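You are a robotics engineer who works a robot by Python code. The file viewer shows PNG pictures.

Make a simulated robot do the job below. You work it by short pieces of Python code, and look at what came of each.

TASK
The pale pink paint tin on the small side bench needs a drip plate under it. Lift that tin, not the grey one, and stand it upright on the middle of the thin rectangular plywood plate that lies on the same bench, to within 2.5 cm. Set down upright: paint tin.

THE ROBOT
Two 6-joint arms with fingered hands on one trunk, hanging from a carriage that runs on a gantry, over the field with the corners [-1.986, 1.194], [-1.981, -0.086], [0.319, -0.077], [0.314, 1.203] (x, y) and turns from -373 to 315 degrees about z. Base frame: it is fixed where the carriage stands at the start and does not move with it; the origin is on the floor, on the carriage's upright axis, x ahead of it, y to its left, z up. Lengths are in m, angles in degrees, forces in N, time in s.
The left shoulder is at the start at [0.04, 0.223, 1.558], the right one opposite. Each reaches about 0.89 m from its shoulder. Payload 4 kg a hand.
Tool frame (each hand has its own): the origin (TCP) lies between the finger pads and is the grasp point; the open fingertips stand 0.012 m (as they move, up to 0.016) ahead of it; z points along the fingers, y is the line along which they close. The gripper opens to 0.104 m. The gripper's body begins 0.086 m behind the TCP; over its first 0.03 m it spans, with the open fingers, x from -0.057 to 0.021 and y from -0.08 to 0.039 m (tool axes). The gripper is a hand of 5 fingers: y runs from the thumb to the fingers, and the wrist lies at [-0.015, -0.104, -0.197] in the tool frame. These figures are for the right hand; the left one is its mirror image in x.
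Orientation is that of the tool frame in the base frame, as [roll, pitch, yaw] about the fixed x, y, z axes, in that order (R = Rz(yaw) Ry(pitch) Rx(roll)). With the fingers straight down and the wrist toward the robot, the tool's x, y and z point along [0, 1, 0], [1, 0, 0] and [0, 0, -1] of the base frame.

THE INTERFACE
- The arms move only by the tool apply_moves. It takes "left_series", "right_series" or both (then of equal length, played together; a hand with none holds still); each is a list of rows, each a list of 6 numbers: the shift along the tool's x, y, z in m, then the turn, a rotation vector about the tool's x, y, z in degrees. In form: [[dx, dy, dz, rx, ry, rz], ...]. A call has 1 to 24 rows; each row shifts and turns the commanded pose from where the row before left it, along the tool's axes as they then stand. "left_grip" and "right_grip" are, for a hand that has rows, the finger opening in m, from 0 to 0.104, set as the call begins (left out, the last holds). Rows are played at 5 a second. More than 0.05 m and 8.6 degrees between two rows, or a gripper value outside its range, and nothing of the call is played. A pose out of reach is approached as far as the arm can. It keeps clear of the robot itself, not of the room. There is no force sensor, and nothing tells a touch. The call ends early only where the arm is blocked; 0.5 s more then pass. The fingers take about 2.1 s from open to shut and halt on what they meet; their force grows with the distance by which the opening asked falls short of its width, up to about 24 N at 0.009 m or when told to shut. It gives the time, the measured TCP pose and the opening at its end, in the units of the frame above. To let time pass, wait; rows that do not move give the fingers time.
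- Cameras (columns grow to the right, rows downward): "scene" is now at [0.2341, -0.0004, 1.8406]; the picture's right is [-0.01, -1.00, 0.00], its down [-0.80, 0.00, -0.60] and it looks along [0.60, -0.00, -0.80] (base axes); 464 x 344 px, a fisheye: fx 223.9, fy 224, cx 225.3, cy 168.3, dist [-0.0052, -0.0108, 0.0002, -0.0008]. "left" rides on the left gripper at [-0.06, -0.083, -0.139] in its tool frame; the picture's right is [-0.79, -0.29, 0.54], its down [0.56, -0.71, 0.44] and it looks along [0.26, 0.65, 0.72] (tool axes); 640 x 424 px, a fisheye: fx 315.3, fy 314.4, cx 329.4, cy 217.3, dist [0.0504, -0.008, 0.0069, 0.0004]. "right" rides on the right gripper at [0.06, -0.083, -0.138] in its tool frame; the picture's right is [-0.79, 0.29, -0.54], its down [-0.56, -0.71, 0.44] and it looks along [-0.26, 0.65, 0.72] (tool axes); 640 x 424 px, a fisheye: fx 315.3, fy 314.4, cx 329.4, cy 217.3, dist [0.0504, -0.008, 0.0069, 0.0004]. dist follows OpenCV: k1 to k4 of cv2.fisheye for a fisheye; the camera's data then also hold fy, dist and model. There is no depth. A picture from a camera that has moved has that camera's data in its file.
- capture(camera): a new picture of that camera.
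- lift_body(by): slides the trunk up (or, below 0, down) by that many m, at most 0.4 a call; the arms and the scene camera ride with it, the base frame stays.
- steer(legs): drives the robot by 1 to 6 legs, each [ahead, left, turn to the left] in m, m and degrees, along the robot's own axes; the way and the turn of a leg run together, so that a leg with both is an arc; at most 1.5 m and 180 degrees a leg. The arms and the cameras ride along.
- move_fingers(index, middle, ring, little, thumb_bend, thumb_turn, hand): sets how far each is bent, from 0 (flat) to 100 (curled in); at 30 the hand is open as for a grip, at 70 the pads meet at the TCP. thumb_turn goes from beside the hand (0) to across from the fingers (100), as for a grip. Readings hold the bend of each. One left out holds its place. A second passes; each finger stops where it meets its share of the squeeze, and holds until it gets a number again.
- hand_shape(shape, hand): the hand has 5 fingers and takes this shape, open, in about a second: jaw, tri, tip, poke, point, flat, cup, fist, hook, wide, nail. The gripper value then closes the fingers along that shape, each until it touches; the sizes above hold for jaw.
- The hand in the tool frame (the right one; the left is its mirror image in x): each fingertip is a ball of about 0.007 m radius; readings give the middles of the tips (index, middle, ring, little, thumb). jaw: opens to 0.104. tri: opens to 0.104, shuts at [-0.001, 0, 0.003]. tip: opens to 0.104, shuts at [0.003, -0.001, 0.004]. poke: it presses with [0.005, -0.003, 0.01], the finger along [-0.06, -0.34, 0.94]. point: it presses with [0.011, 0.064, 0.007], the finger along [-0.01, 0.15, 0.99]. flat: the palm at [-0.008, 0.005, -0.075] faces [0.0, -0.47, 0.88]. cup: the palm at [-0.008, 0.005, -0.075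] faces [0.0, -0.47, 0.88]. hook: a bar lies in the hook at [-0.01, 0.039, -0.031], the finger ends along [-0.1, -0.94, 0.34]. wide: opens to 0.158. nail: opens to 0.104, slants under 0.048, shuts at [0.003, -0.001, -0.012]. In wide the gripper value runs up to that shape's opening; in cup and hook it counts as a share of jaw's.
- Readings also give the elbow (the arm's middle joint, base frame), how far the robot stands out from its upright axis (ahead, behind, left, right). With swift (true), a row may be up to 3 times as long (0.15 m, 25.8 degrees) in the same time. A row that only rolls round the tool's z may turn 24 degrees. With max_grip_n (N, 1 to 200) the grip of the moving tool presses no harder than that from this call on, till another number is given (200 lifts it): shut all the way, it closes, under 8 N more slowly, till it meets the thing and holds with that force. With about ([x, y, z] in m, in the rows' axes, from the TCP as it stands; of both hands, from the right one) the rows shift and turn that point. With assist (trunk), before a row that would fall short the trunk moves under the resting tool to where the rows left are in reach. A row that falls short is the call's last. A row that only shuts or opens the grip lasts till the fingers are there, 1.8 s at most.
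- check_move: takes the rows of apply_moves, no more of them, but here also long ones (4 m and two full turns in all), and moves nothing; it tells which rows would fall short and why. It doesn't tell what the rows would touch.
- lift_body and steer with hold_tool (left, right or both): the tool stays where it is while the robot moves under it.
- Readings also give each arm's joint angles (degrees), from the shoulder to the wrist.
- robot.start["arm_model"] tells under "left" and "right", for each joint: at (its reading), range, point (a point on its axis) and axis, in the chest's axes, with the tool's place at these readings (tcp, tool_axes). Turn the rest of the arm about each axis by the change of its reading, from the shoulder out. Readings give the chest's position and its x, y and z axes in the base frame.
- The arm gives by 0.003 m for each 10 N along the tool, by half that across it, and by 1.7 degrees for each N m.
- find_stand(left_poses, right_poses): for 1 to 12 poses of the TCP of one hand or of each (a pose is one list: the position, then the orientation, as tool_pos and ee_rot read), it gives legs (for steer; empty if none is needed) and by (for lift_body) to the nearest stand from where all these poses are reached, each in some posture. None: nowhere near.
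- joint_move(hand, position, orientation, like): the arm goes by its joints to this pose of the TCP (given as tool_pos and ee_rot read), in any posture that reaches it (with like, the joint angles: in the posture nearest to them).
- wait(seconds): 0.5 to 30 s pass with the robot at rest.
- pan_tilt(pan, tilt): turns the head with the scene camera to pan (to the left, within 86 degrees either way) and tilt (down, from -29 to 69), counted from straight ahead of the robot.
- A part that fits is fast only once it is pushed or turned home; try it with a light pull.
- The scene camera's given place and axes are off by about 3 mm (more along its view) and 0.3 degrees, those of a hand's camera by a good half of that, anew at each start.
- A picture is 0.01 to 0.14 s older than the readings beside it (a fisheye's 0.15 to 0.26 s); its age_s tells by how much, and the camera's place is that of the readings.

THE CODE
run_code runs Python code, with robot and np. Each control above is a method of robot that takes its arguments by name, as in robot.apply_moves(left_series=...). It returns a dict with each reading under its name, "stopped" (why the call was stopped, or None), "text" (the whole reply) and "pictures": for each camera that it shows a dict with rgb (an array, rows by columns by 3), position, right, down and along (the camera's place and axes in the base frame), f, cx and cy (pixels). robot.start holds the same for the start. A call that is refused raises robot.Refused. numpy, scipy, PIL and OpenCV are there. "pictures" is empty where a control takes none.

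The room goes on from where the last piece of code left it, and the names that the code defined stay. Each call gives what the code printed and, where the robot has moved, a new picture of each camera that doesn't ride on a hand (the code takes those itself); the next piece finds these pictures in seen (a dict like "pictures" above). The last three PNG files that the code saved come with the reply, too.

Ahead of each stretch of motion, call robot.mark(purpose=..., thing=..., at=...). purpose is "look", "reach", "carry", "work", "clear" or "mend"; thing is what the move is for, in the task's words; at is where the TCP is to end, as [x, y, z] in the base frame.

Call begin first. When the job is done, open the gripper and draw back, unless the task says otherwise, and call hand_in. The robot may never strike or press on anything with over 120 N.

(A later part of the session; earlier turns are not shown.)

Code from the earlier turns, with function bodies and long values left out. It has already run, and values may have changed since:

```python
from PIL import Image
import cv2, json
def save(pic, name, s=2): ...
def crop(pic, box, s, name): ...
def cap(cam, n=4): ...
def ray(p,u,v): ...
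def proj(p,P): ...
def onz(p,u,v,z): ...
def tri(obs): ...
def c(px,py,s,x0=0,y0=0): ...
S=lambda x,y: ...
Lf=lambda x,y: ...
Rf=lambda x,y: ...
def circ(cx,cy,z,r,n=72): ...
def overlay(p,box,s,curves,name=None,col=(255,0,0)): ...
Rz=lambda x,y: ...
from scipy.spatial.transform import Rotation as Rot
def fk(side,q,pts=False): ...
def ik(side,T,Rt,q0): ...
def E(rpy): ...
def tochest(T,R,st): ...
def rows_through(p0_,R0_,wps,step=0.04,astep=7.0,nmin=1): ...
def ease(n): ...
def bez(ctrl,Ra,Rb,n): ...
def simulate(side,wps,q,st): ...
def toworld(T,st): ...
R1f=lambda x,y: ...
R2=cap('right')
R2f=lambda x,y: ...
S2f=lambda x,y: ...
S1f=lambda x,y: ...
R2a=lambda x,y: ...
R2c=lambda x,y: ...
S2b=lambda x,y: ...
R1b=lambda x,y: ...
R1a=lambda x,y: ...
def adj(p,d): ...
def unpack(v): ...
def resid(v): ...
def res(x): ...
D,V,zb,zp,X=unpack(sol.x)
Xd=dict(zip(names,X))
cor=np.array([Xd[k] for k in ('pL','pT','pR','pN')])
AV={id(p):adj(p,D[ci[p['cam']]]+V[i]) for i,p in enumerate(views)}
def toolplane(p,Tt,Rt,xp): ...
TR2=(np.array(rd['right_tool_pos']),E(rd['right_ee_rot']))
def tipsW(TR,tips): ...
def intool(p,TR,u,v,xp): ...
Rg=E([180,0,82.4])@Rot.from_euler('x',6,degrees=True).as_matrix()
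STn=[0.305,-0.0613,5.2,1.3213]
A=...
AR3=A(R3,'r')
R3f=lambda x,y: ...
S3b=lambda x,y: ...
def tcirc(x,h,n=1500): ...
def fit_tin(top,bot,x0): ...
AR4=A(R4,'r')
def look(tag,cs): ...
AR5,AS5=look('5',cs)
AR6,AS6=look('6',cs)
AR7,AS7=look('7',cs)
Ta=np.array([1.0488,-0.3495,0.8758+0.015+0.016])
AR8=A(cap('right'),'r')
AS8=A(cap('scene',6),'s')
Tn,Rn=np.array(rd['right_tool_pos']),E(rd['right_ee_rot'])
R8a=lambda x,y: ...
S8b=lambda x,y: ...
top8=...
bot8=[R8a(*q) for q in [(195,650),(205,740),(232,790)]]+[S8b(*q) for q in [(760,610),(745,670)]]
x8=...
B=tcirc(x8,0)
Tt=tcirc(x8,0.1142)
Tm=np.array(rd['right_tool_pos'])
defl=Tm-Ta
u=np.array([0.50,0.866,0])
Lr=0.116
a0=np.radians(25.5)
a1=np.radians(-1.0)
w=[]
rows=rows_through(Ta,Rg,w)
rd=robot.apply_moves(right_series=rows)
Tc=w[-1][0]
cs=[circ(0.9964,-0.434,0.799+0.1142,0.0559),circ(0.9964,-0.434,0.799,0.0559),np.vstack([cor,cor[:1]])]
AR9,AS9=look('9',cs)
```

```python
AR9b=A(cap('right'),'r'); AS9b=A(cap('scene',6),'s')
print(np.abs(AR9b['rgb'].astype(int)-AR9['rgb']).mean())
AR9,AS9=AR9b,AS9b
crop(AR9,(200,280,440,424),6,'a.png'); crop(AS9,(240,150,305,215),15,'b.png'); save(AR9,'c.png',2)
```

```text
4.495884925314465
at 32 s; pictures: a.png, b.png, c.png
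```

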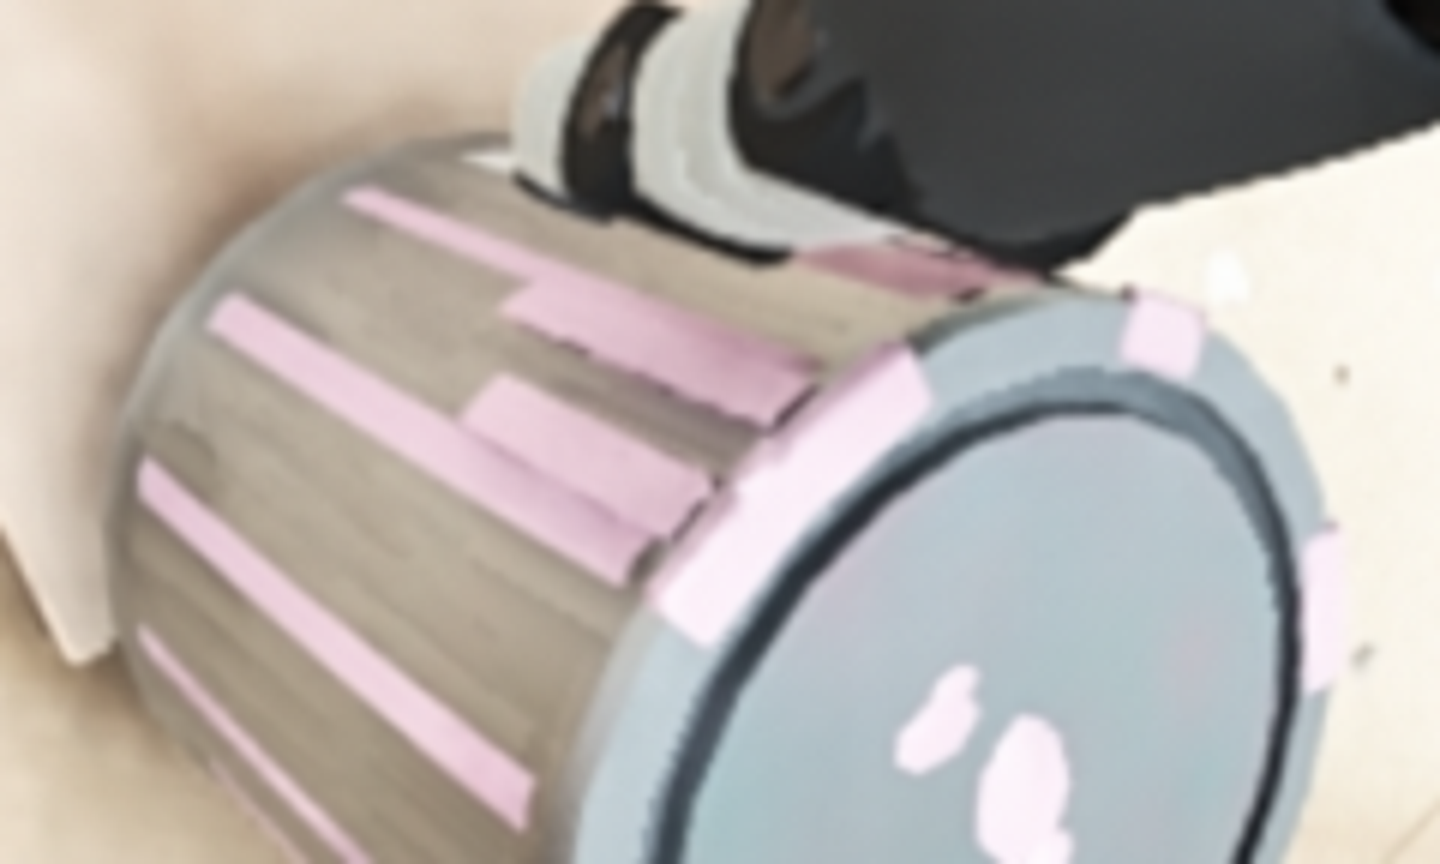

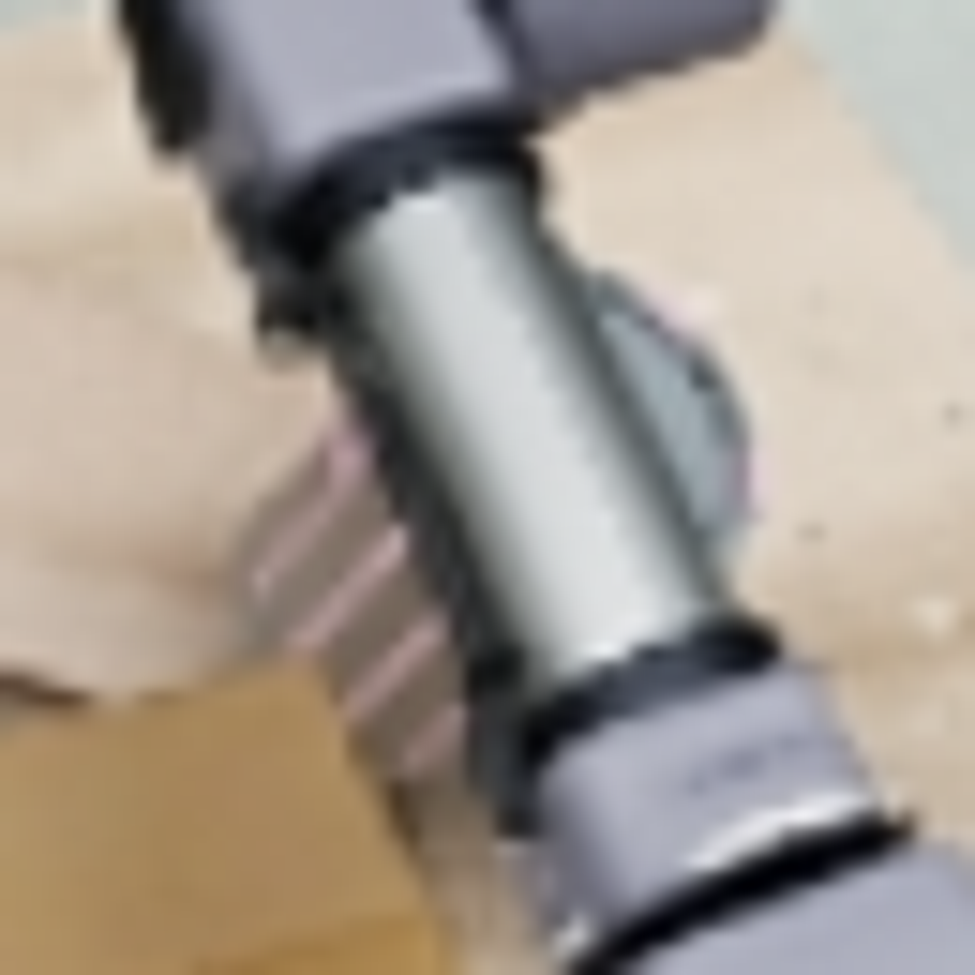

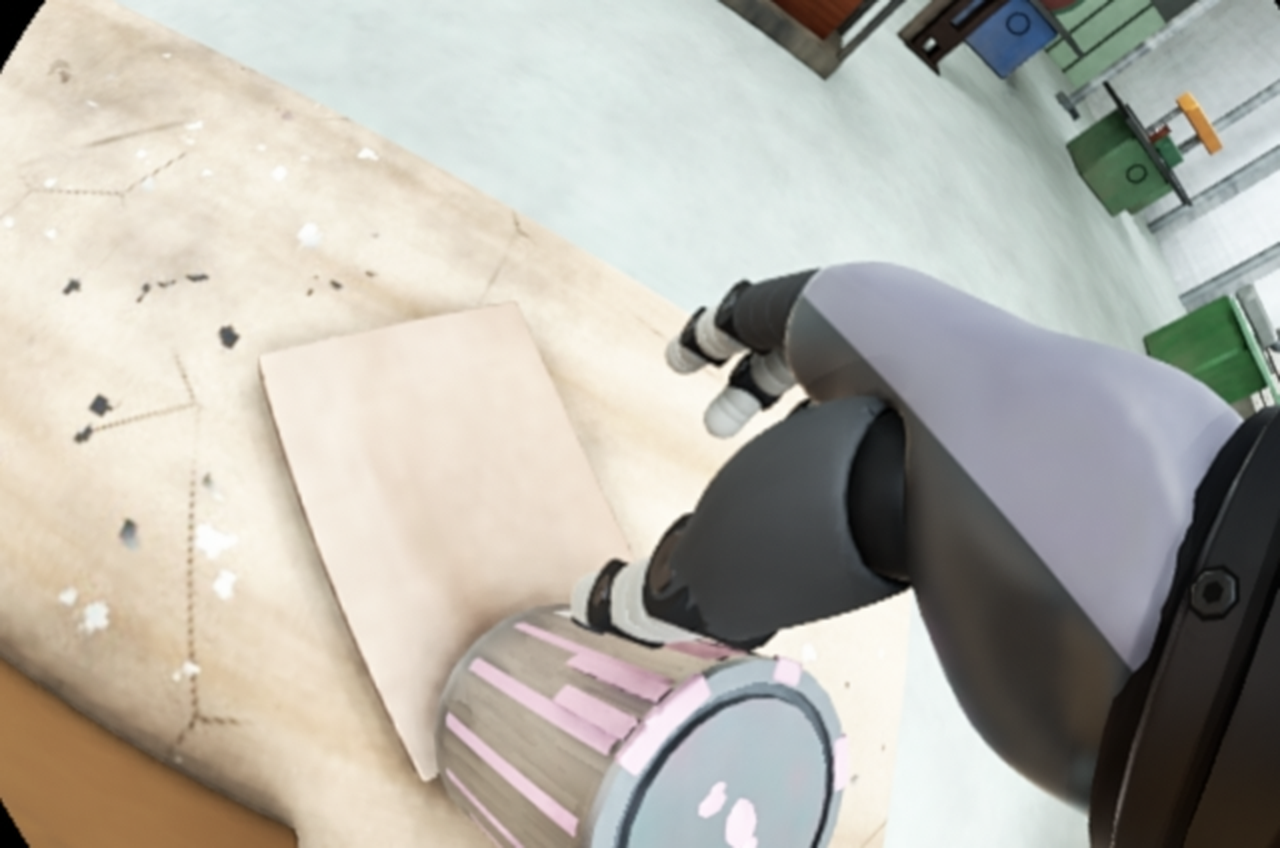

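```python
R9a=lambda x,y:(AR9,)+c(x,y,6,200,280)
S9b=lambda x,y:(AS9,)+c(x,y,15,240,150)
top9=[R9a(*q) for q in [(575,840),(590,740),(635,620),(760,440),(930,325),(1060,290),(1215,320),(1290,410),(1328,500),(1335,720),(1305,830)]]+[S9b(*q) for q in [(610,272),(715,345),(752,440),(745,540)]]
bot9=[R9a(*q) for q in [(500,132),(400,145),(300,190),(200,280),(125,410),(105,540),(125,670)]]+[S9b(*q) for q in [(240,540),(235,600)]]
x9,r9=fit_tin(top9,bot9,[0.99,-0.435,0.80,0.2,-0.2]); print(x9[:3],np.degrees(x9[3:]),np.round(r9,1))
B=tcirc(x9,0); Tt=tcirc(x9,0.1142); print('lowest',B[B[:,2].argmin()],'highest',B[B[:,2].argmax()],'low rim',Tt[Tt[:,2].argmin()],'high rim',Tt[Tt[:,2].argmax()],'top ctr',Tt.mean(0))
R9f=lambda x,y:(AR9,)+c(x,y,2)
print([onz(*R9f(*q),0.799) for q in [(261,356),(516,301),(425,780)]]); print(cor)
print('spot4',onz(*R9f(228,336),zb),Xd['spot4'])
cs=[tcirc(x9,0),tcirc(x9,0.1142)]
overlay(AR9,(200,280,440,424),5,cs,'a.png'); overlay(AS9,(215,140,310,220),12,cs,'b.png')
```

```text
[ 0.9877 -0.4271  0.8017] [ 12.2708 -11.6576] [2.9 0.4 1.3 2.3 0.  1.4 0.7 1.1 0.2 1.1 1.  0.2 0.2 0.5 0.5 0.5 0.4 0.5
 0.3 0.4 0.3 0.2 0.1 0.1]
lowest [ 0.9509 -0.4658  0.7854] highest [ 1.0247 -0.3884  0.8179] low rim [ 0.928  -0.4899  0.8946] high rim [ 1.0018 -0.4125  0.9272] top ctr [ 0.9649 -0.4512  0.9109]
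[array([ 1.087 , -0.2395,  0.799 ]), array([ 1.1855, -0.3347,  0.799 ]), array([ 0.9483, -0.3804,  0.799 ])]
[[ 1.0864 -0.2373  0.7991]
 [ 1.1857 -0.3345  0.7991]
 [ 1.0464 -0.4754  0.799 ]
 [ 0.9472 -0.3806  0.7988]]
spot4 [ 1.0951 -0.2145  0.7823] [ 1.0962 -0.2138  0.7822]
at 32 s; pictures: a.png, b.png
```

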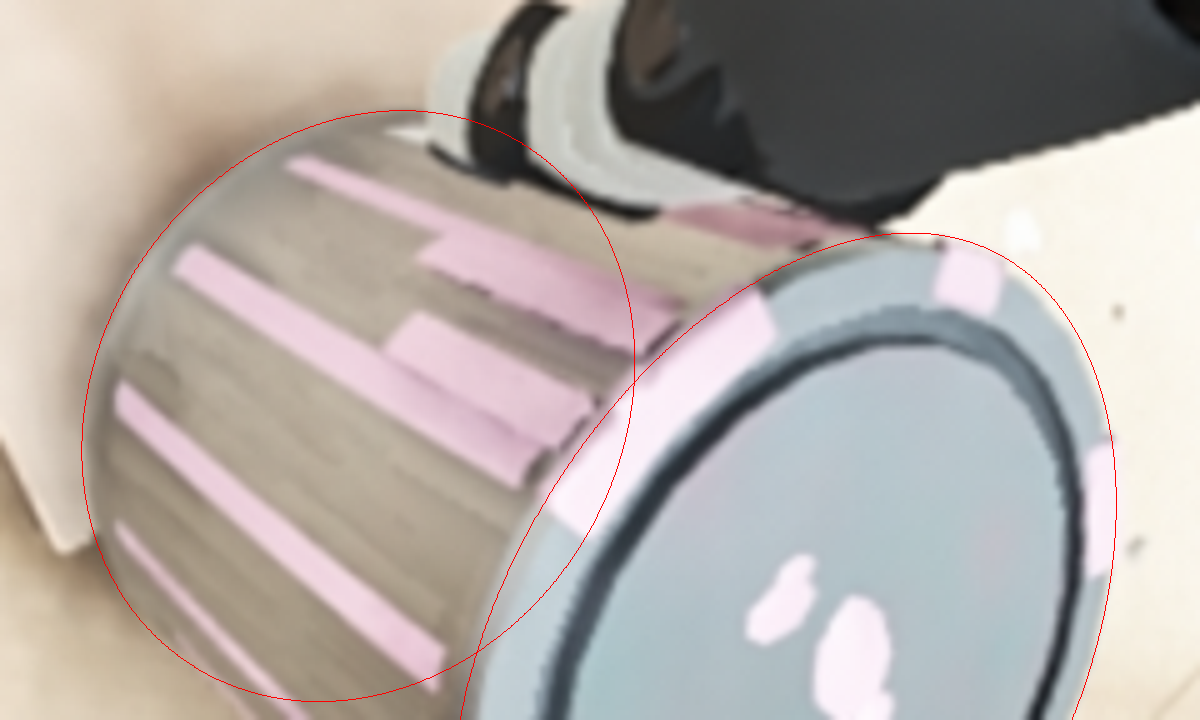

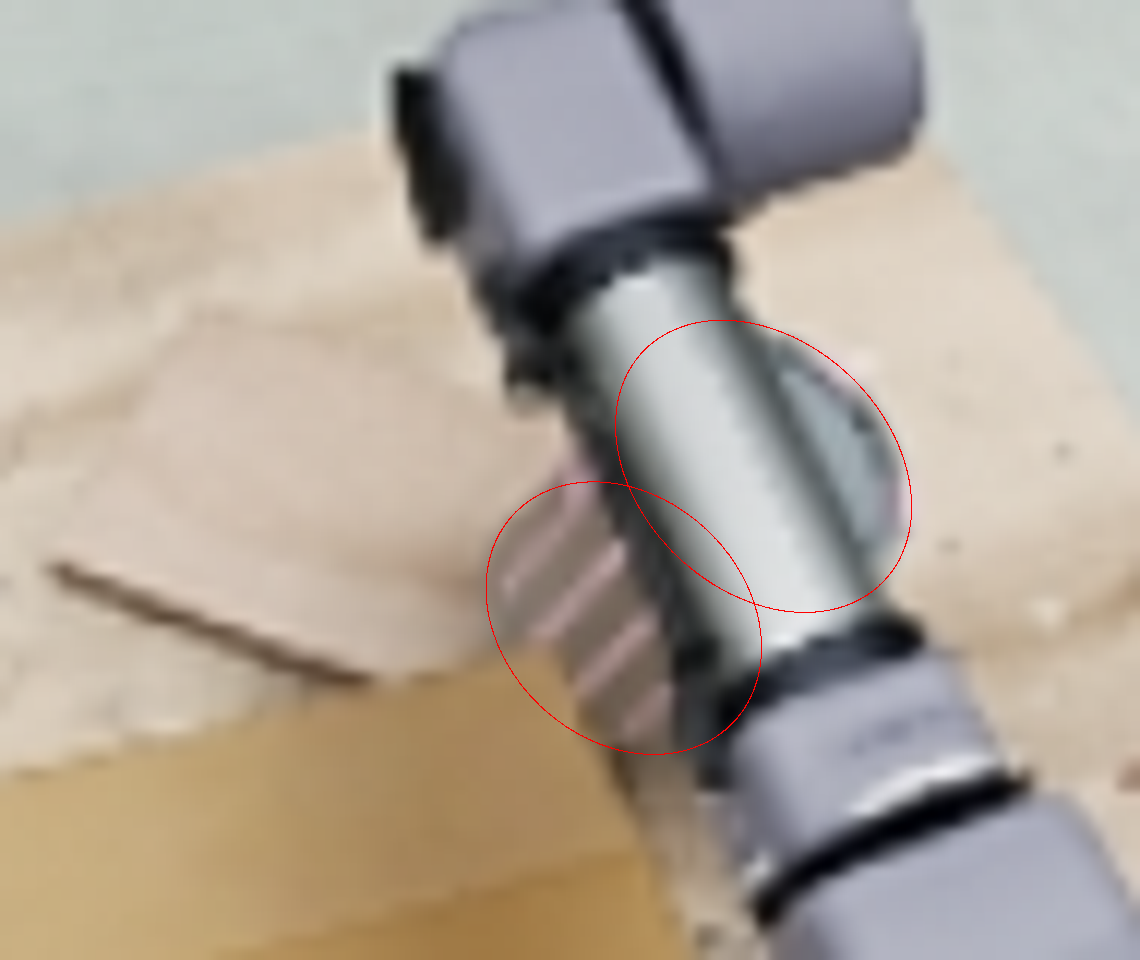

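```python
a=overlay(AR6,(240,250,400,390),5,[]); b=overlay(AR7,(240,250,400,390),5,[])
Image.fromarray(np.hstack([np.array(a),np.array(b)])).save('a.png')
a=overlay(AR6,(330,110,430,220),8,[]); b=overlay(AR7,(330,110,430,220),8,[])
Image.fromarray(np.hstack([np.array(a),np.array(b)])).save('b.png')
# hand-camera model in the tool frame
def toolcam(p,TR):
    q=dict(p); q['position']=TR[1].T@(np.array(p['position'])-TR[0])
    for k in ('right','down','along'): q[k]=TR[1].T@np.array(p[k])
    return q
TC=toolcam(AV[id(R2)],TR2); I3=(np.zeros(3),np.eye(3))
for nm,pts in (('6',dict(IP=(590,690),MCP=(690,607))),('7',dict(IP=(597,697),MCP=(697,617))),('9',dict(IP=(617,597),MCP=(713,582)))):
    for k,q in pts.items(): print(nm,k,[intool(TC,I3,*c(*q,2),xp) for xp in (0.002,0.004,0.006)])
```

```text
6 IP [array([ 0.002 , -0.0388, -0.0045]), array([ 0.004 , -0.0403, -0.0092]), array([ 0.006 , -0.0418, -0.0139])]
6 MCP [array([ 0.002 , -0.0242, -0.0382]), array([ 0.004 , -0.0262, -0.0417]), array([ 0.006 , -0.0282, -0.0453])]
7 IP [array([ 0.002 , -0.0412, -0.0097]), array([ 0.004 , -0.0426, -0.0142]), array([ 0.006 , -0.044 , -0.0188])]
7 MCP [array([ 0.002 , -0.0275, -0.042 ]), array([ 0.004 , -0.0294, -0.0454]), array([ 0.006 , -0.0313, -0.0488])]
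9 IP [array([ 0.002 , -0.011 ,  0.0005]), array([ 0.004 , -0.0135, -0.0043]), array([ 0.006 , -0.016 , -0.0092])]
9 MCP [array([ 0.002 , -0.0199, -0.0442]), array([ 0.004 , -0.0221, -0.0475]), array([ 0.006 , -0.0242, -0.0509])]
at 32 s; pictures: a.png, b.png
```

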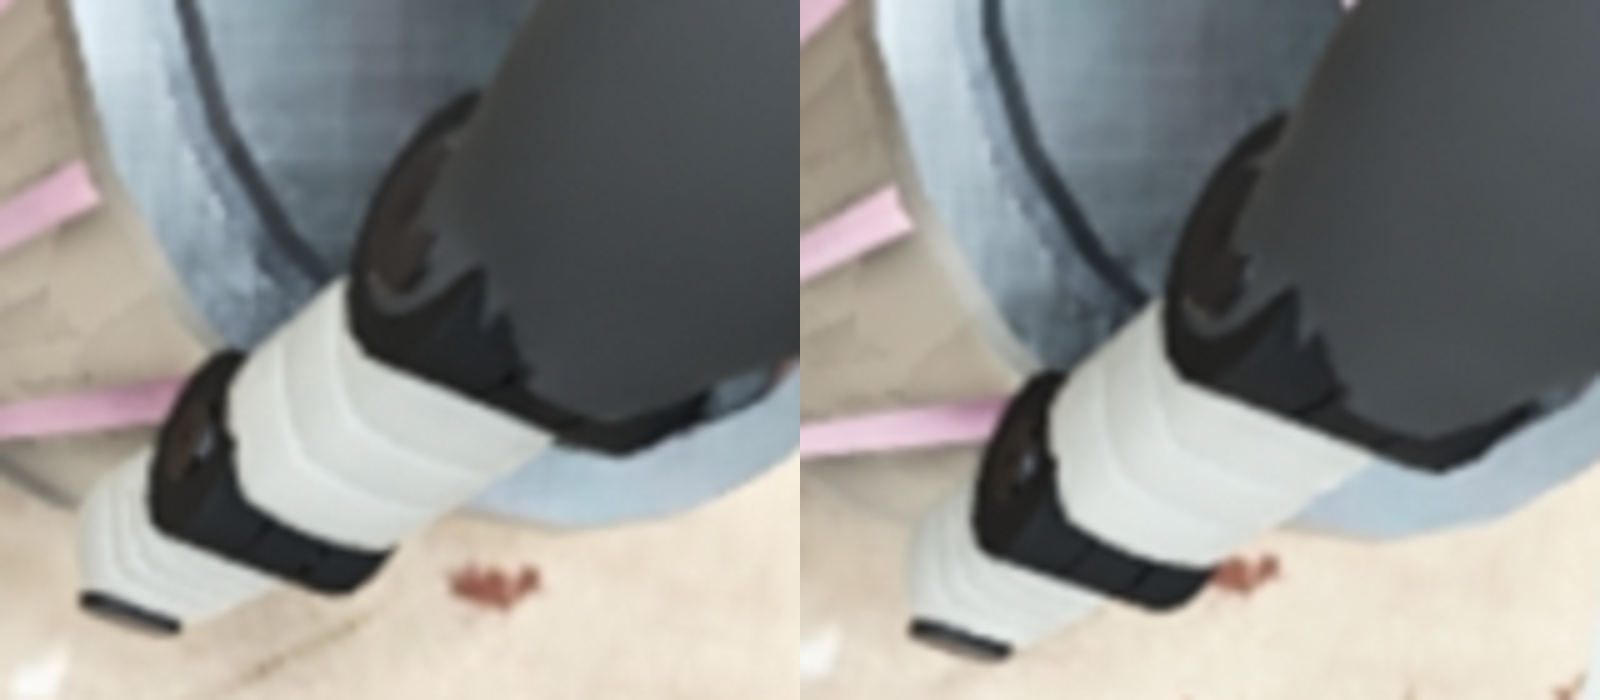

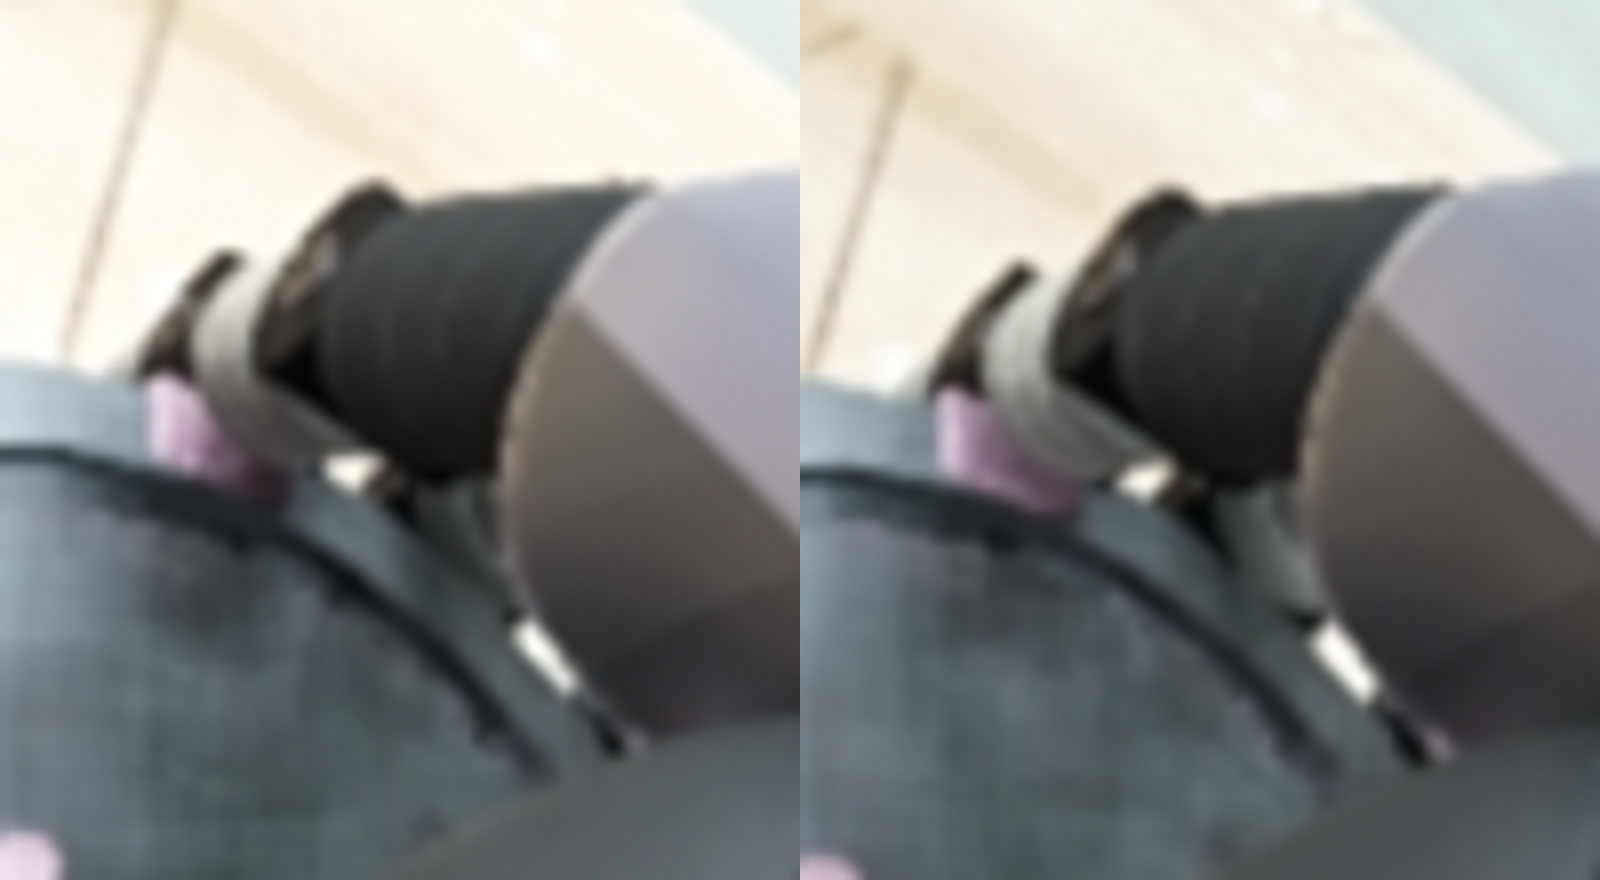

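```python
H=0.1142
xt=x9.copy(); xt[2]-=0.002
def tinpose(x): return Rot.from_rotvec([x[3],x[4],0]).as_matrix(), np.array(x[:3])
Rup=E([180,0,82.4])@Rot.from_euler('x',-2,degrees=True).as_matrix()
off2=np.array([-0.003,0.017,-0.025])
def grasp_for(x):
    Rt_,b=tinpose(x); lid=b+Rt_@[0,0,H]; Rh=Rt_@Rup; return lid-Rh@off2,Rh
Tg3,Rg3=grasp_for(xt); ax=tinpose(xt)[0]@[0,0,1]
Th3=Tg3+ax*0.04+Rg3@[0,0.004,0]
print(Tg3,Rot.from_matrix(Rg3).as_euler('xyz',degrees=True),Th3)
def dist_tin(P,x):
    Rt_,b=tinpose(x); q=(np.atleast_2d(P)-b)@Rt_; dr=np.hypot(q[:,0],q[:,1])-0.056; dz=np.maximum(q[:,2]-H,-q[:,2])
    return np.where((dr<0)&(dz<0),np.maximum(dr,dz),np.hypot(np.maximum(dr,0),np.maximum(dz,0)))
handpts=np.array(rd['right_fingertips']+[[0.0145,0.0848,-0.017],[-0.01,0.0857,-0.016],[-0.034,0.0865,-0.019],[0,-0.084,-0.0134],[0,-0.059,0.0025],[0,-0.035,0.005],[0,-0.064,-0.0226],[0,-0.042,-0.048]])
w=bez([Tc,Tc+[0,0,0.06],Th3+[0.02,0.02,0.045],Th3],Rg,Rg3,11)
for T,R in w: print(T,np.round((dist_tin(handpts@R.T+T,xt)-0.008).min(),3))
simulate('right',w[-1:]+[(Tg3,Rg3),(np.array([1.0665,-0.357,0.799+H+0.01])-Rup@off2,Rup),(np.array([1.0665,-0.357,0.799+H])-Rup@off2,Rup)],rd['right_joint angles'],STn)
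rows=rows_through(Tc,Rg,w); print(robot.check_move(right_series=rows)['text'])
```

```text
[ 0.9546 -0.4404  0.8824] [167.8751 -13.6347  83.6135] [ 0.9505 -0.4495  0.9215]
[ 1.0288 -0.3887  0.9344] 0.013
[ 1.0269 -0.3901  0.9445] 0.017
[ 1.0215 -0.3939  0.9554] 0.022
[ 1.0114 -0.4011  0.9627] 0.025
[ 0.9988 -0.4104  0.9637] 0.025
[ 0.9863 -0.4198  0.9598] 0.024
[ 0.9751 -0.4285  0.9529] 0.021
[ 0.9658 -0.436   0.9445] 0.016
[ 0.9586 -0.442   0.9358] 0.01
[ 0.9536 -0.4465  0.9278] 0.004
[ 0.9505 -0.4495  0.9215] -0.001
[ 0.95  -0.45   0.921] [ 16.  28.   0.  88.  29. -53.  16.] 0.0 [ 0.49 -0.43  1.04]
[ 0.955 -0.44   0.882] [ 16.  25.   0.  82.  28. -48.  13.] 0.0 [ 0.49 -0.41  1.03]
[ 1.051 -0.352  0.898] [ 44.   6.   0.  49.  -2. -55.  11.] 0.0 [ 0.63 -0.29  1.1 ]
[ 1.051 -0.352  0.888] [ 44.   6.   0.  46.  -2. -53.  11.] 0.0 [ 0.63 -0.29  1.1 ]
every row is in reach
right fingertips at the last pose, as now bent (base frame): [[1.021, -0.449, 0.945], [1.009, -0.469, 0.933], [1.003, -0.489, 0.931], [1.009, -0.527, 0.96], [0.938, -0.442, 0.914]]
at 32 s; pictures: scene
```

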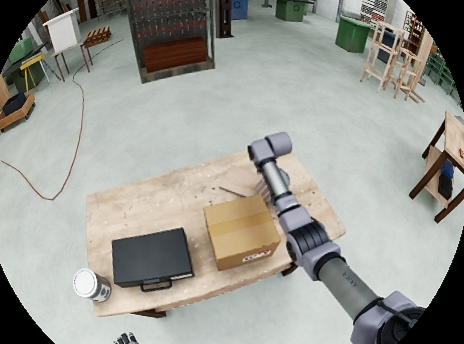

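```python
Th3=Tg3+ax*0.048+Rg3@[0,0.004,0]
w=bez([Tc,Tc+[0,0,0.06],Th3+[0.02,0.02,0.04],Th3],Rg,Rg3,11)
rows=rows_through(Tc,Rg,w)
robot.mark(purpose="mend", thing="pale pink paint tin", at=[float(v) for v in Tg3])
try:
    rd=robot.apply_moves(right_series=rows,right_grip=0.158); Tc,Rc=w[-1]
    print(rd['clock'],rd['stopped'],Tc,rd['right_tool_pos'],rd['right_ee_rot'],rd['right_shape'],rd['right_fingertips'],rd['right_bend'],rd['right_gripper_width'])
    cs=[tcirc(xt,0),tcirc(xt,H)]
    AR10,AS10=look('10',cs)
except robot.Refused as e: print('refused',e)
```

```text
34.3 None [ 0.9488 -0.4512  0.9291] [0.9474, -0.4508, 0.9292] [167.9, -13.9, 83.6] wide [[0.0142, 0.0852, -0.0168], [-0.0104, 0.0857, -0.0155], [-0.0339, 0.0856, -0.02], [-0.0603, 0.0785, -0.0404], [0.0002, -0.0849, -0.015]] [12.0, 14.0, 10.0, 0.0, 0.0, 96.0] 0.1573
at 34 s; pictures: scene, a.png, b.png
```

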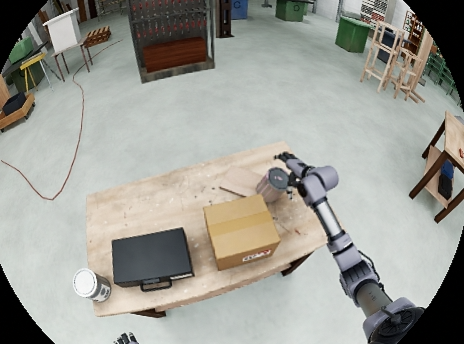

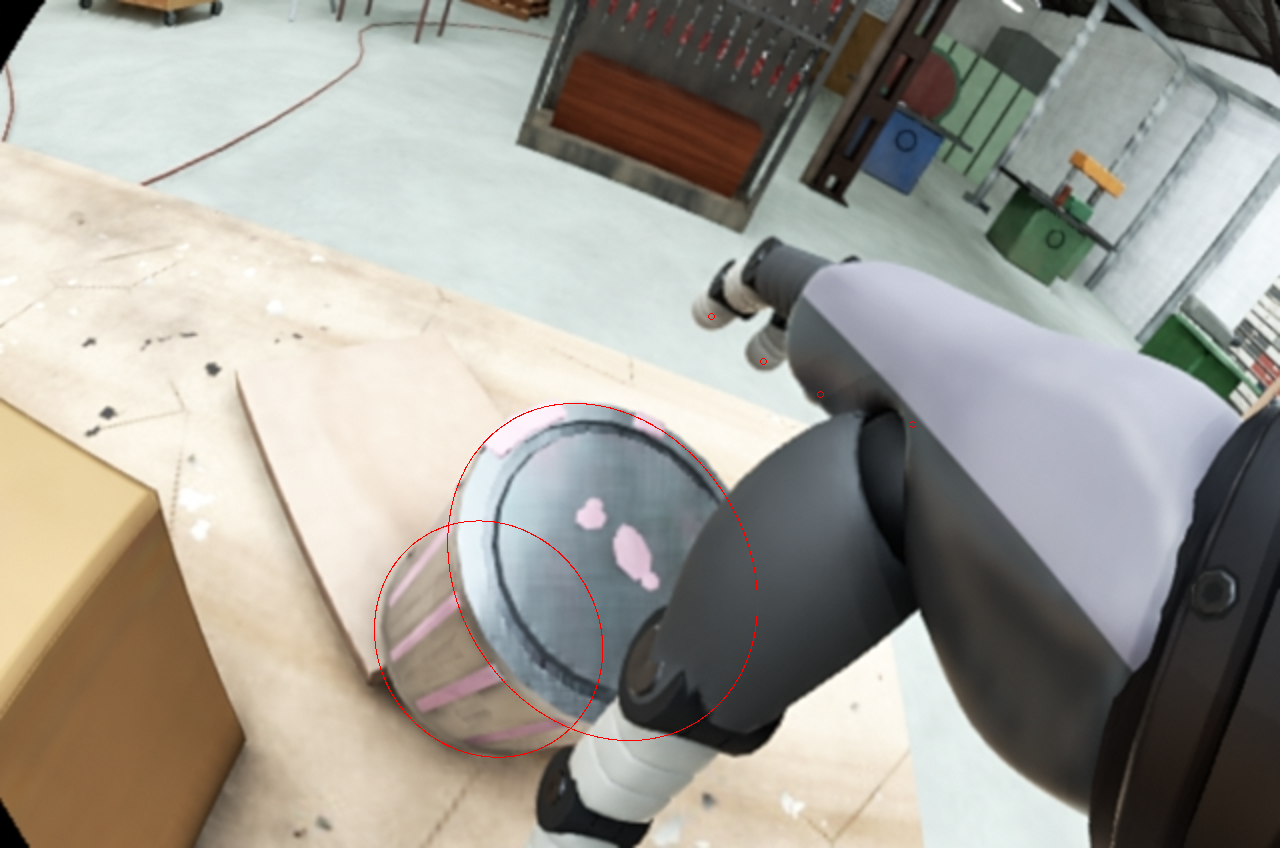

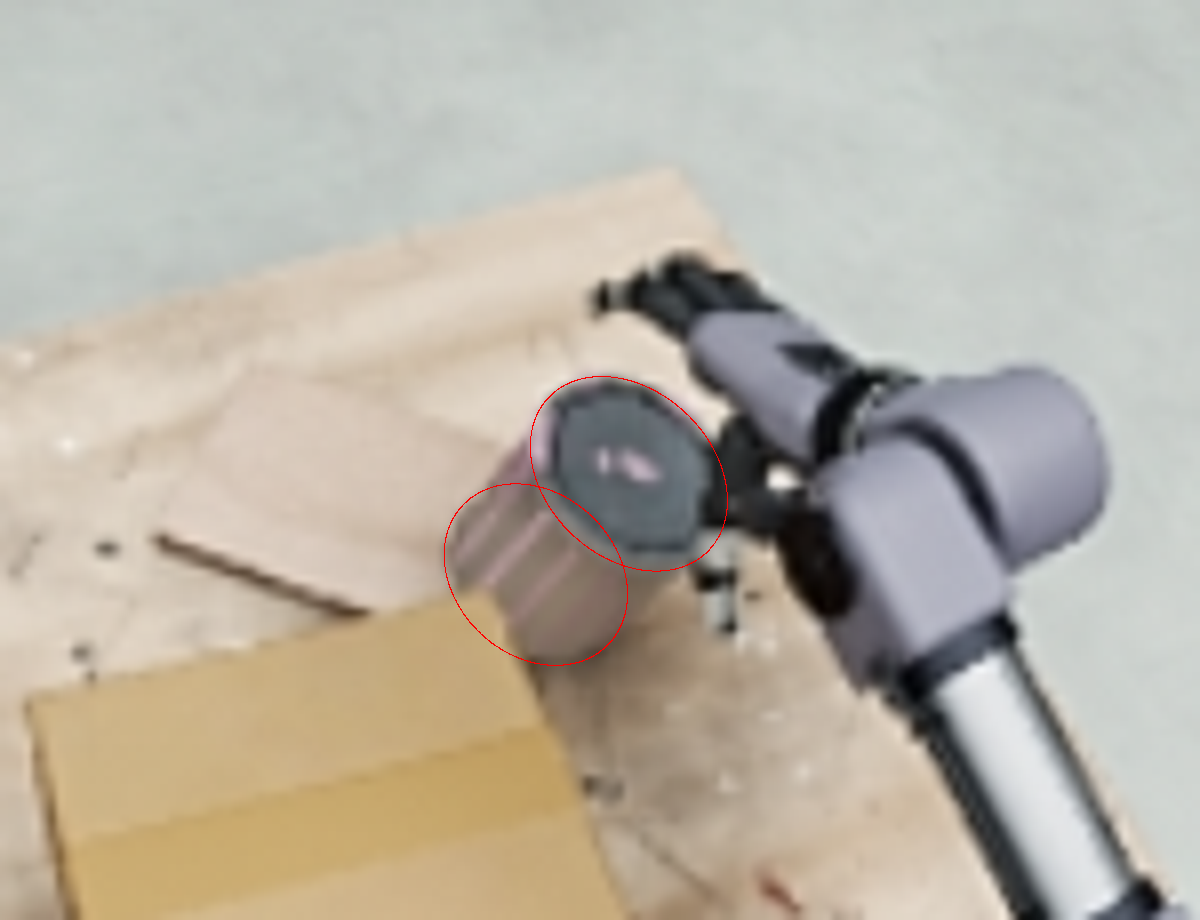

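```python
R10f=lambda x,y:(AR10,)+c(x,y,2)
S10b=lambda x,y:(AS10,)+c(x,y,8,200,120)
top10=[R10f(*q) for q in [(455,530),(458,490),(466,600),(505,668),(565,718),(590,405),(530,410),(700,455),(728,495)]]+[S10b(*q) for q in [(605,379),(680,405),(535,440),(565,520),(650,572),(700,558)]]
bot10=[R10f(*q) for q in [(381,640),(395,695),(440,738),(500,756),(390,585)]]+[S10b(*q) for q in [(447,555),(555,663),(600,648)]]
xt,rr=fit_tin(top10+top9,bot10+bot9,xt); print(xt[:3],np.degrees(xt[3:]),np.round(rr,1))
B=tcirc(xt,0); print('lowest',B[B[:,2].argmin()])
Tg3,Rg3=grasp_for(xt); ax=tinpose(xt)[0]@[0,0,1]; print(Tg3)
w=bez([Tc,Tg3+ax*0.012+Rg3@[0,0.004,0],Tg3],Rc,Rg3,5)
rows=rows_through(Tc,Rc,w)
if np.linalg.norm(xt[:3]-x9[:3])<0.008:
    robot.mark(purpose="reach", thing="pale pink paint tin", at=[float(v) for v in Tg3])
    rd=robot.apply_moves(right_series=rows); Tc,Rc=w[-1]
    print(rd['clock'],rd['stopped'],Tc,rd['right_tool_pos'],rd['right_ee_rot'],rd['right_shape'],rd['right_fingertips'],rd['right_bend'],rd['right_gripper_width'])
    cs=[tcirc(xt,0),tcirc(xt,H)]
    AR11,AS11=look('11',cs)
```

```text
[ 0.9878 -0.428   0.8002] [ 12.3422 -11.1249] [0.7 1.3 1.1 1.3 0.5 1.4 0.5 1.1 0.4 0.6 0.1 0.4 0.2 0.6 0.3 1.7 0.4 1.6
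 1.9 1.  2.5 1.4 1.2 0.1 1.5 1.5 0.2 0.2 0.5 0.5 1.4 0.7 0.4 0.5 1.9 0.
 0.1 0.3 0.9 0.9 1.1 1.1 1.3 0.6 1.  0.2 0.2]
lowest [ 0.9519 -0.4678  0.7842]
[ 0.9555 -0.4416  0.8832]
35.8 None [ 0.9555 -0.4416  0.8832] [0.9554, -0.4419, 0.882] [168.4, -13.7, 83.5] wide [[0.0142, 0.0852, -0.0168], [-0.0104, 0.0857, -0.0155], [-0.0339, 0.0856, -0.02], [-0.0603, 0.0785, -0.0404], [0.0002, -0.0849, -0.015]] [12.0, 14.0, 10.0, 0.0, 0.0, 96.0] 0.1573
at 36 s; pictures: scene, a.png, b.png
```

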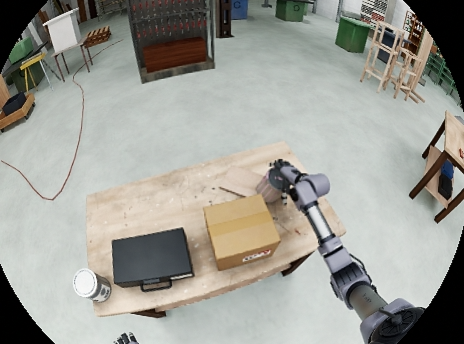

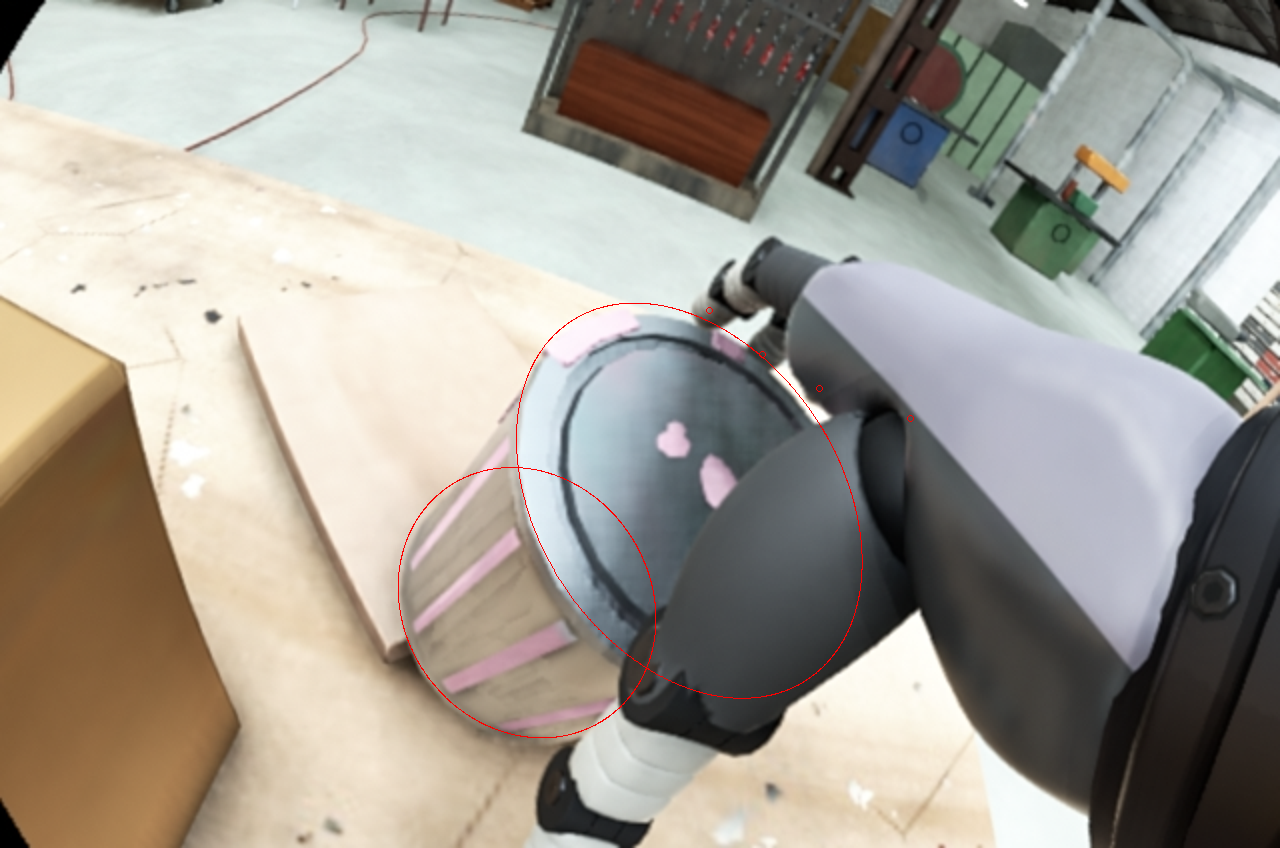

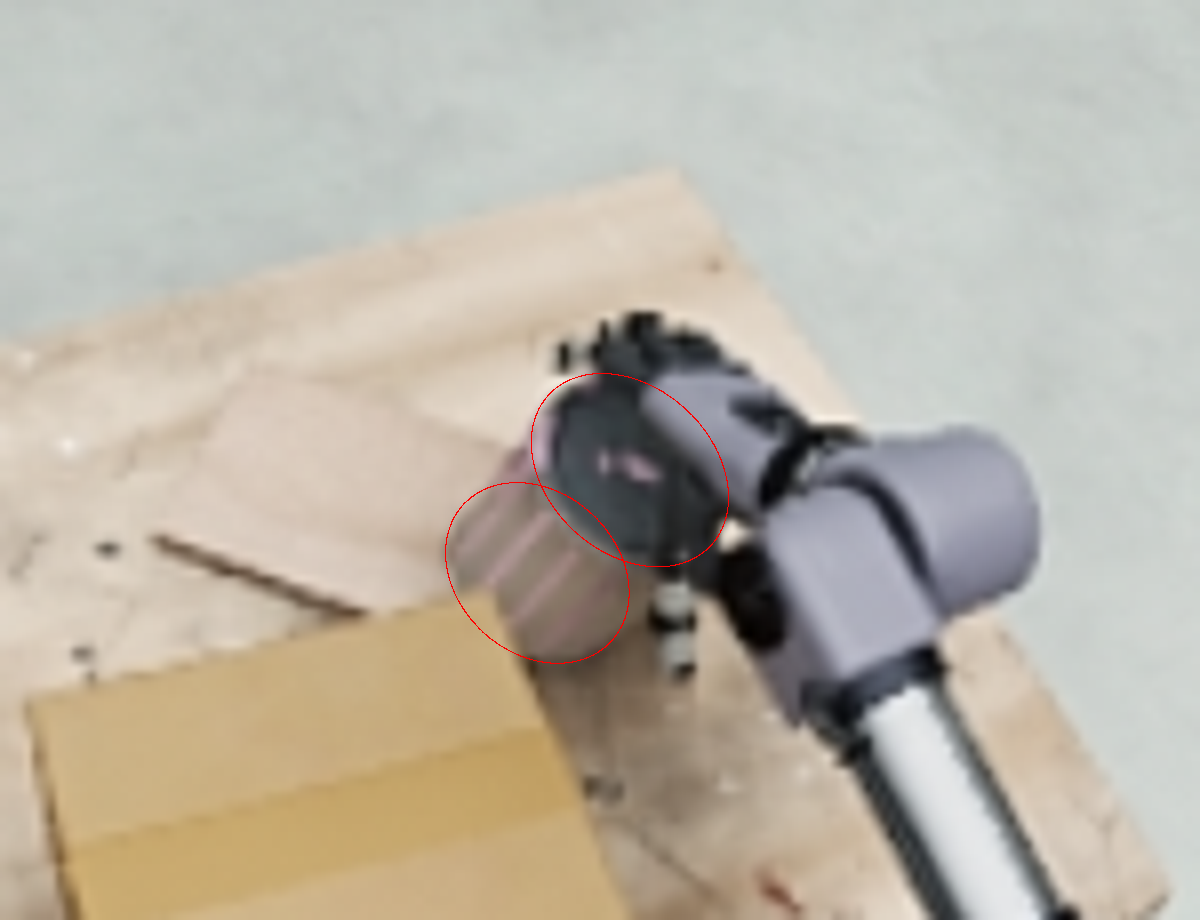

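```python
AR11=A(cap('right'),'r')
R11f=lambda x,y:(AR11,)+c(x,y,2)
def blob(p,u,v,rad=14):
    im=p['rgb'].astype(float); u0,v0=int(round(u)),int(round(v)); sub=im[max(v0-rad,0):v0+rad+1,u0-rad:u0+rad+1]
    m=((sub[...,0]-sub[...,1])>12).astype(np.uint8); n_,lab,st_,cen=cv2.connectedComponentsWithStats(m); k=lab[min(rad,v0),rad]
    return (p,cen[k][0]+u0-rad,cen[k][1]+max(v0-rad,0)) if k else None
obs=[blob(*R9f(712,798)),blob(*R10f(591,514)),blob(*R11f(673,440))]; print([o[1:] for o in obs])
Pb,e=tri(obs); Tn,Rn=np.array(rd['right_tool_pos']),E(rd['right_ee_rot']); print(Pb,e,Rn.T@(Pb-Tn))
Rt_,b=tinpose(xt); print('in tin frame',(Pb-b)@Rt_)
R4f=lambda x,y:(AR4,)+c(x,y,2); R5f=lambda x,y:(AR5,)+c(x,y,2); R3f=lambda x,y:(AR3,)+c(x,y,2)
print('upright earlier',tri([blob(*R3f(684,313)),blob(*R4f(600,515)),blob(*R5f(671,447))]))
top11=[R11f(*q) for q in [(517,440),(525,385),(527,505),(565,595),(615,660),(665,316),(700,325),(790,382),(815,415)]]
bot11=[R11f(*q) for q in [(403,600),(415,660),(460,715),(540,743),(410,550)]]
x11,rr=fit_tin(top10[:9]+top9[:11]+top11,bot10[:5]+bot9[:7]+bot11,xt); print(x11[:3],np.degrees(x11[3:]),np.round(rr,1))
Rt_,b=tinpose(x11); print('lid in tool',Rn.T@(b+Rt_@[0,0,H]-Tn),'axis in tool',Rn.T@(Rt_@[0,0,-1]))
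```

```text
Traceback (most recent call last):
  File "code37", line 8, in <module>
    obs=[blob(*R9f(712,798)),blob(*R10f(591,514)),blob(*R11f(673,440))]; print([o[1:] for o in obs])
                                                                                ~^^^^
TypeError: 'NoneType' object is not subscriptable
at 36 s; pictures: none, as the robot has not moved
```

```python
obs=[R9f(712,798),R10f(591,514),R11f(673,440)]
Pb,e=tri(obs); Tn,Rn=np.array(rd['right_tool_pos']),E(rd['right_ee_rot']); print(Pb,e,Rn.T@(Pb-Tn))
Rt_,b=tinpose(xt); print('in tin frame',(Pb-b)@Rt_)
R4f=lambda x,y:(AR4,)+c(x,y,2); R5f=lambda x,y:(AR5,)+c(x,y,2); R3f=lambda x,y:(AR3,)+c(x,y,2)
print('upright earlier',tri([R3f(684,313),R4f(600,515),R5f(671,447)]))
top11=[R11f(*q) for q in [(517,440),(525,385),(527,505),(565,595),(615,660),(665,316),(700,325),(790,382),(815,415)]]
bot11=[R11f(*q) for q in [(403,600),(415,660),(460,715),(540,743),(410,550)]]
x11,rr=fit_tin(top10[:9]+top9[:11]+top11,bot10[:5]+bot9[:7]+bot11,xt); print(x11[:3],np.degrees(x11[3:]),np.round(rr,1))
Rt_,b=tinpose(x11); print('lid in tool',Rn.T@(b+Rt_@[0,0,H]-Tn),'axis in tool',Rn.T@(Rt_@[0,0,-1]))
overlay(AR11,(180,110,440,390),4,[tcirc(x11,0),tcirc(x11,H)],'a.png')
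```

```text
[ 0.9724 -0.4376  0.9133] [0.0004, 0.0017, 0.0014] [ 0.0135  0.0219 -0.0251]
in tin frame [0.0067 0.015  0.1134]
upright earlier (array([ 0.9145, -0.4935,  0.8971]), [0.001, 0.0014, 0.0005])
[ 0.9875 -0.4287  0.7993] [ 12.1521 -11.1738] [0.6 1.8 1.6 2.3 1.8 0.1 1.9 2.  0.2 2.2 0.1 1.4 2.  0.5 1.7 0.3 0.4 0.7
 1.9 1.7 0.5 0.4 1.2 0.7 4.2 3.  1.9 1.9 1.4 0.9 0.7 0.9 1.3 1.  1.7 1.7
 1.8 1.7 1.8 1.  1.2 1.  1.7 2.3 1.8 1.9]
lid in tool [-0.0029  0.0167 -0.0254] axis in tool [-0.004  -0.0342  0.9994]
at 36 s; pictures: a.png
```

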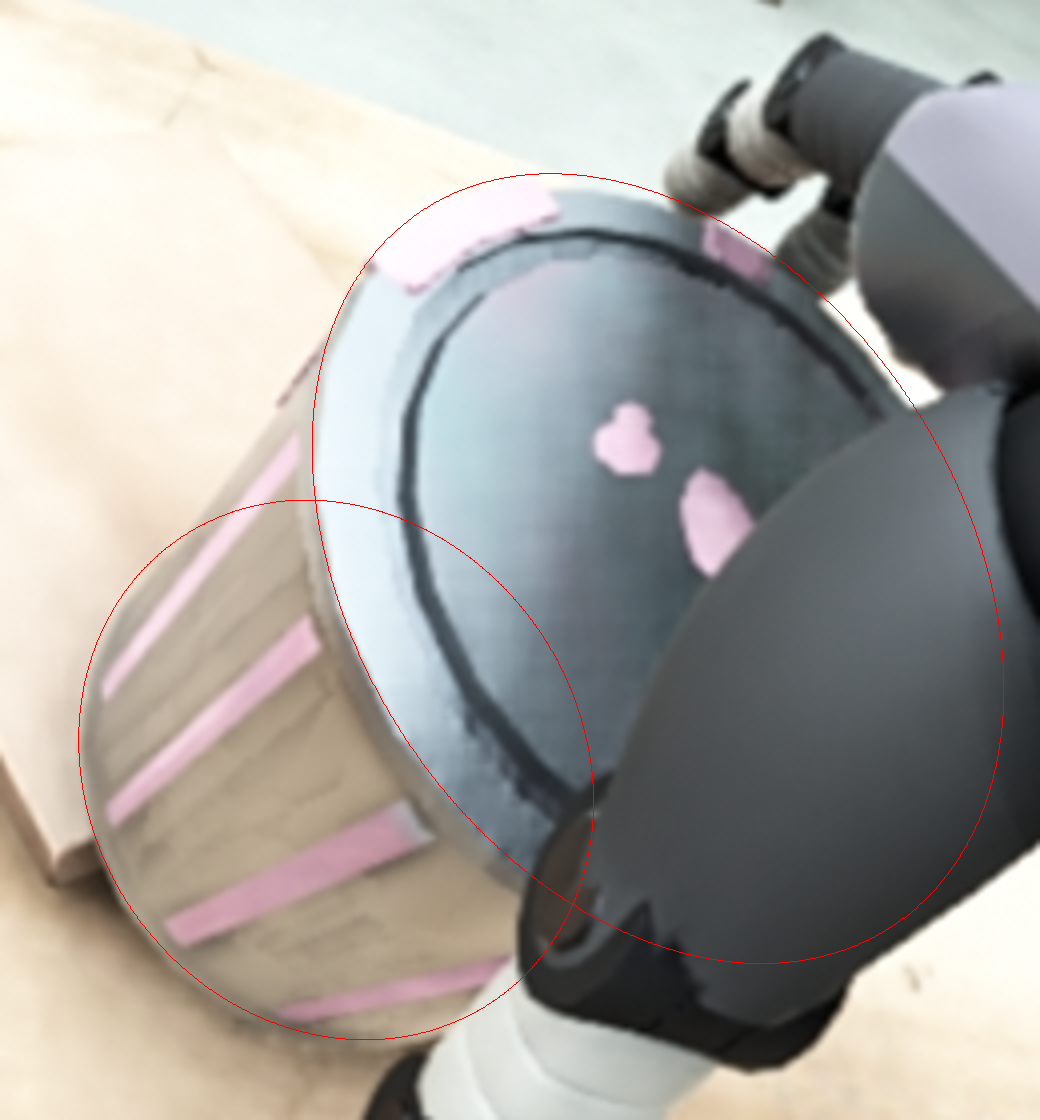

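```python
robot.mark(purpose="reach", thing="pale pink paint tin", at=[float(v) for v in Tg3])
rd=robot.move_fingers(index=70,middle=70,ring=70,thumb_bend=70,hand='right')
print(rd['clock'],rd['stopped'],rd['right_tool_pos'],rd['right_ee_rot'],rd['right_fingertips'],rd['right_bend'],rd['right_gripper_width'])
cs=[tcirc(x11,0),tcirc(x11,H)]
AR12,AS12=look('12',cs)
```

```text
37.0 None [0.9552, -0.4412, 0.8843] [168.3, -13.6, 83.7] [[0.014, 0.0817, -0.0106], [-0.0097, 0.0797, -0.0038], [-0.033, 0.0708, -0.008], [-0.0603, 0.0785, -0.0404], [0.0077, -0.048, 0.0056]] [14.0, 18.0, 22.0, 0.0, 0.0, 93.0] 0.1158
at 37 s; pictures: scene, a.png, b.png
```

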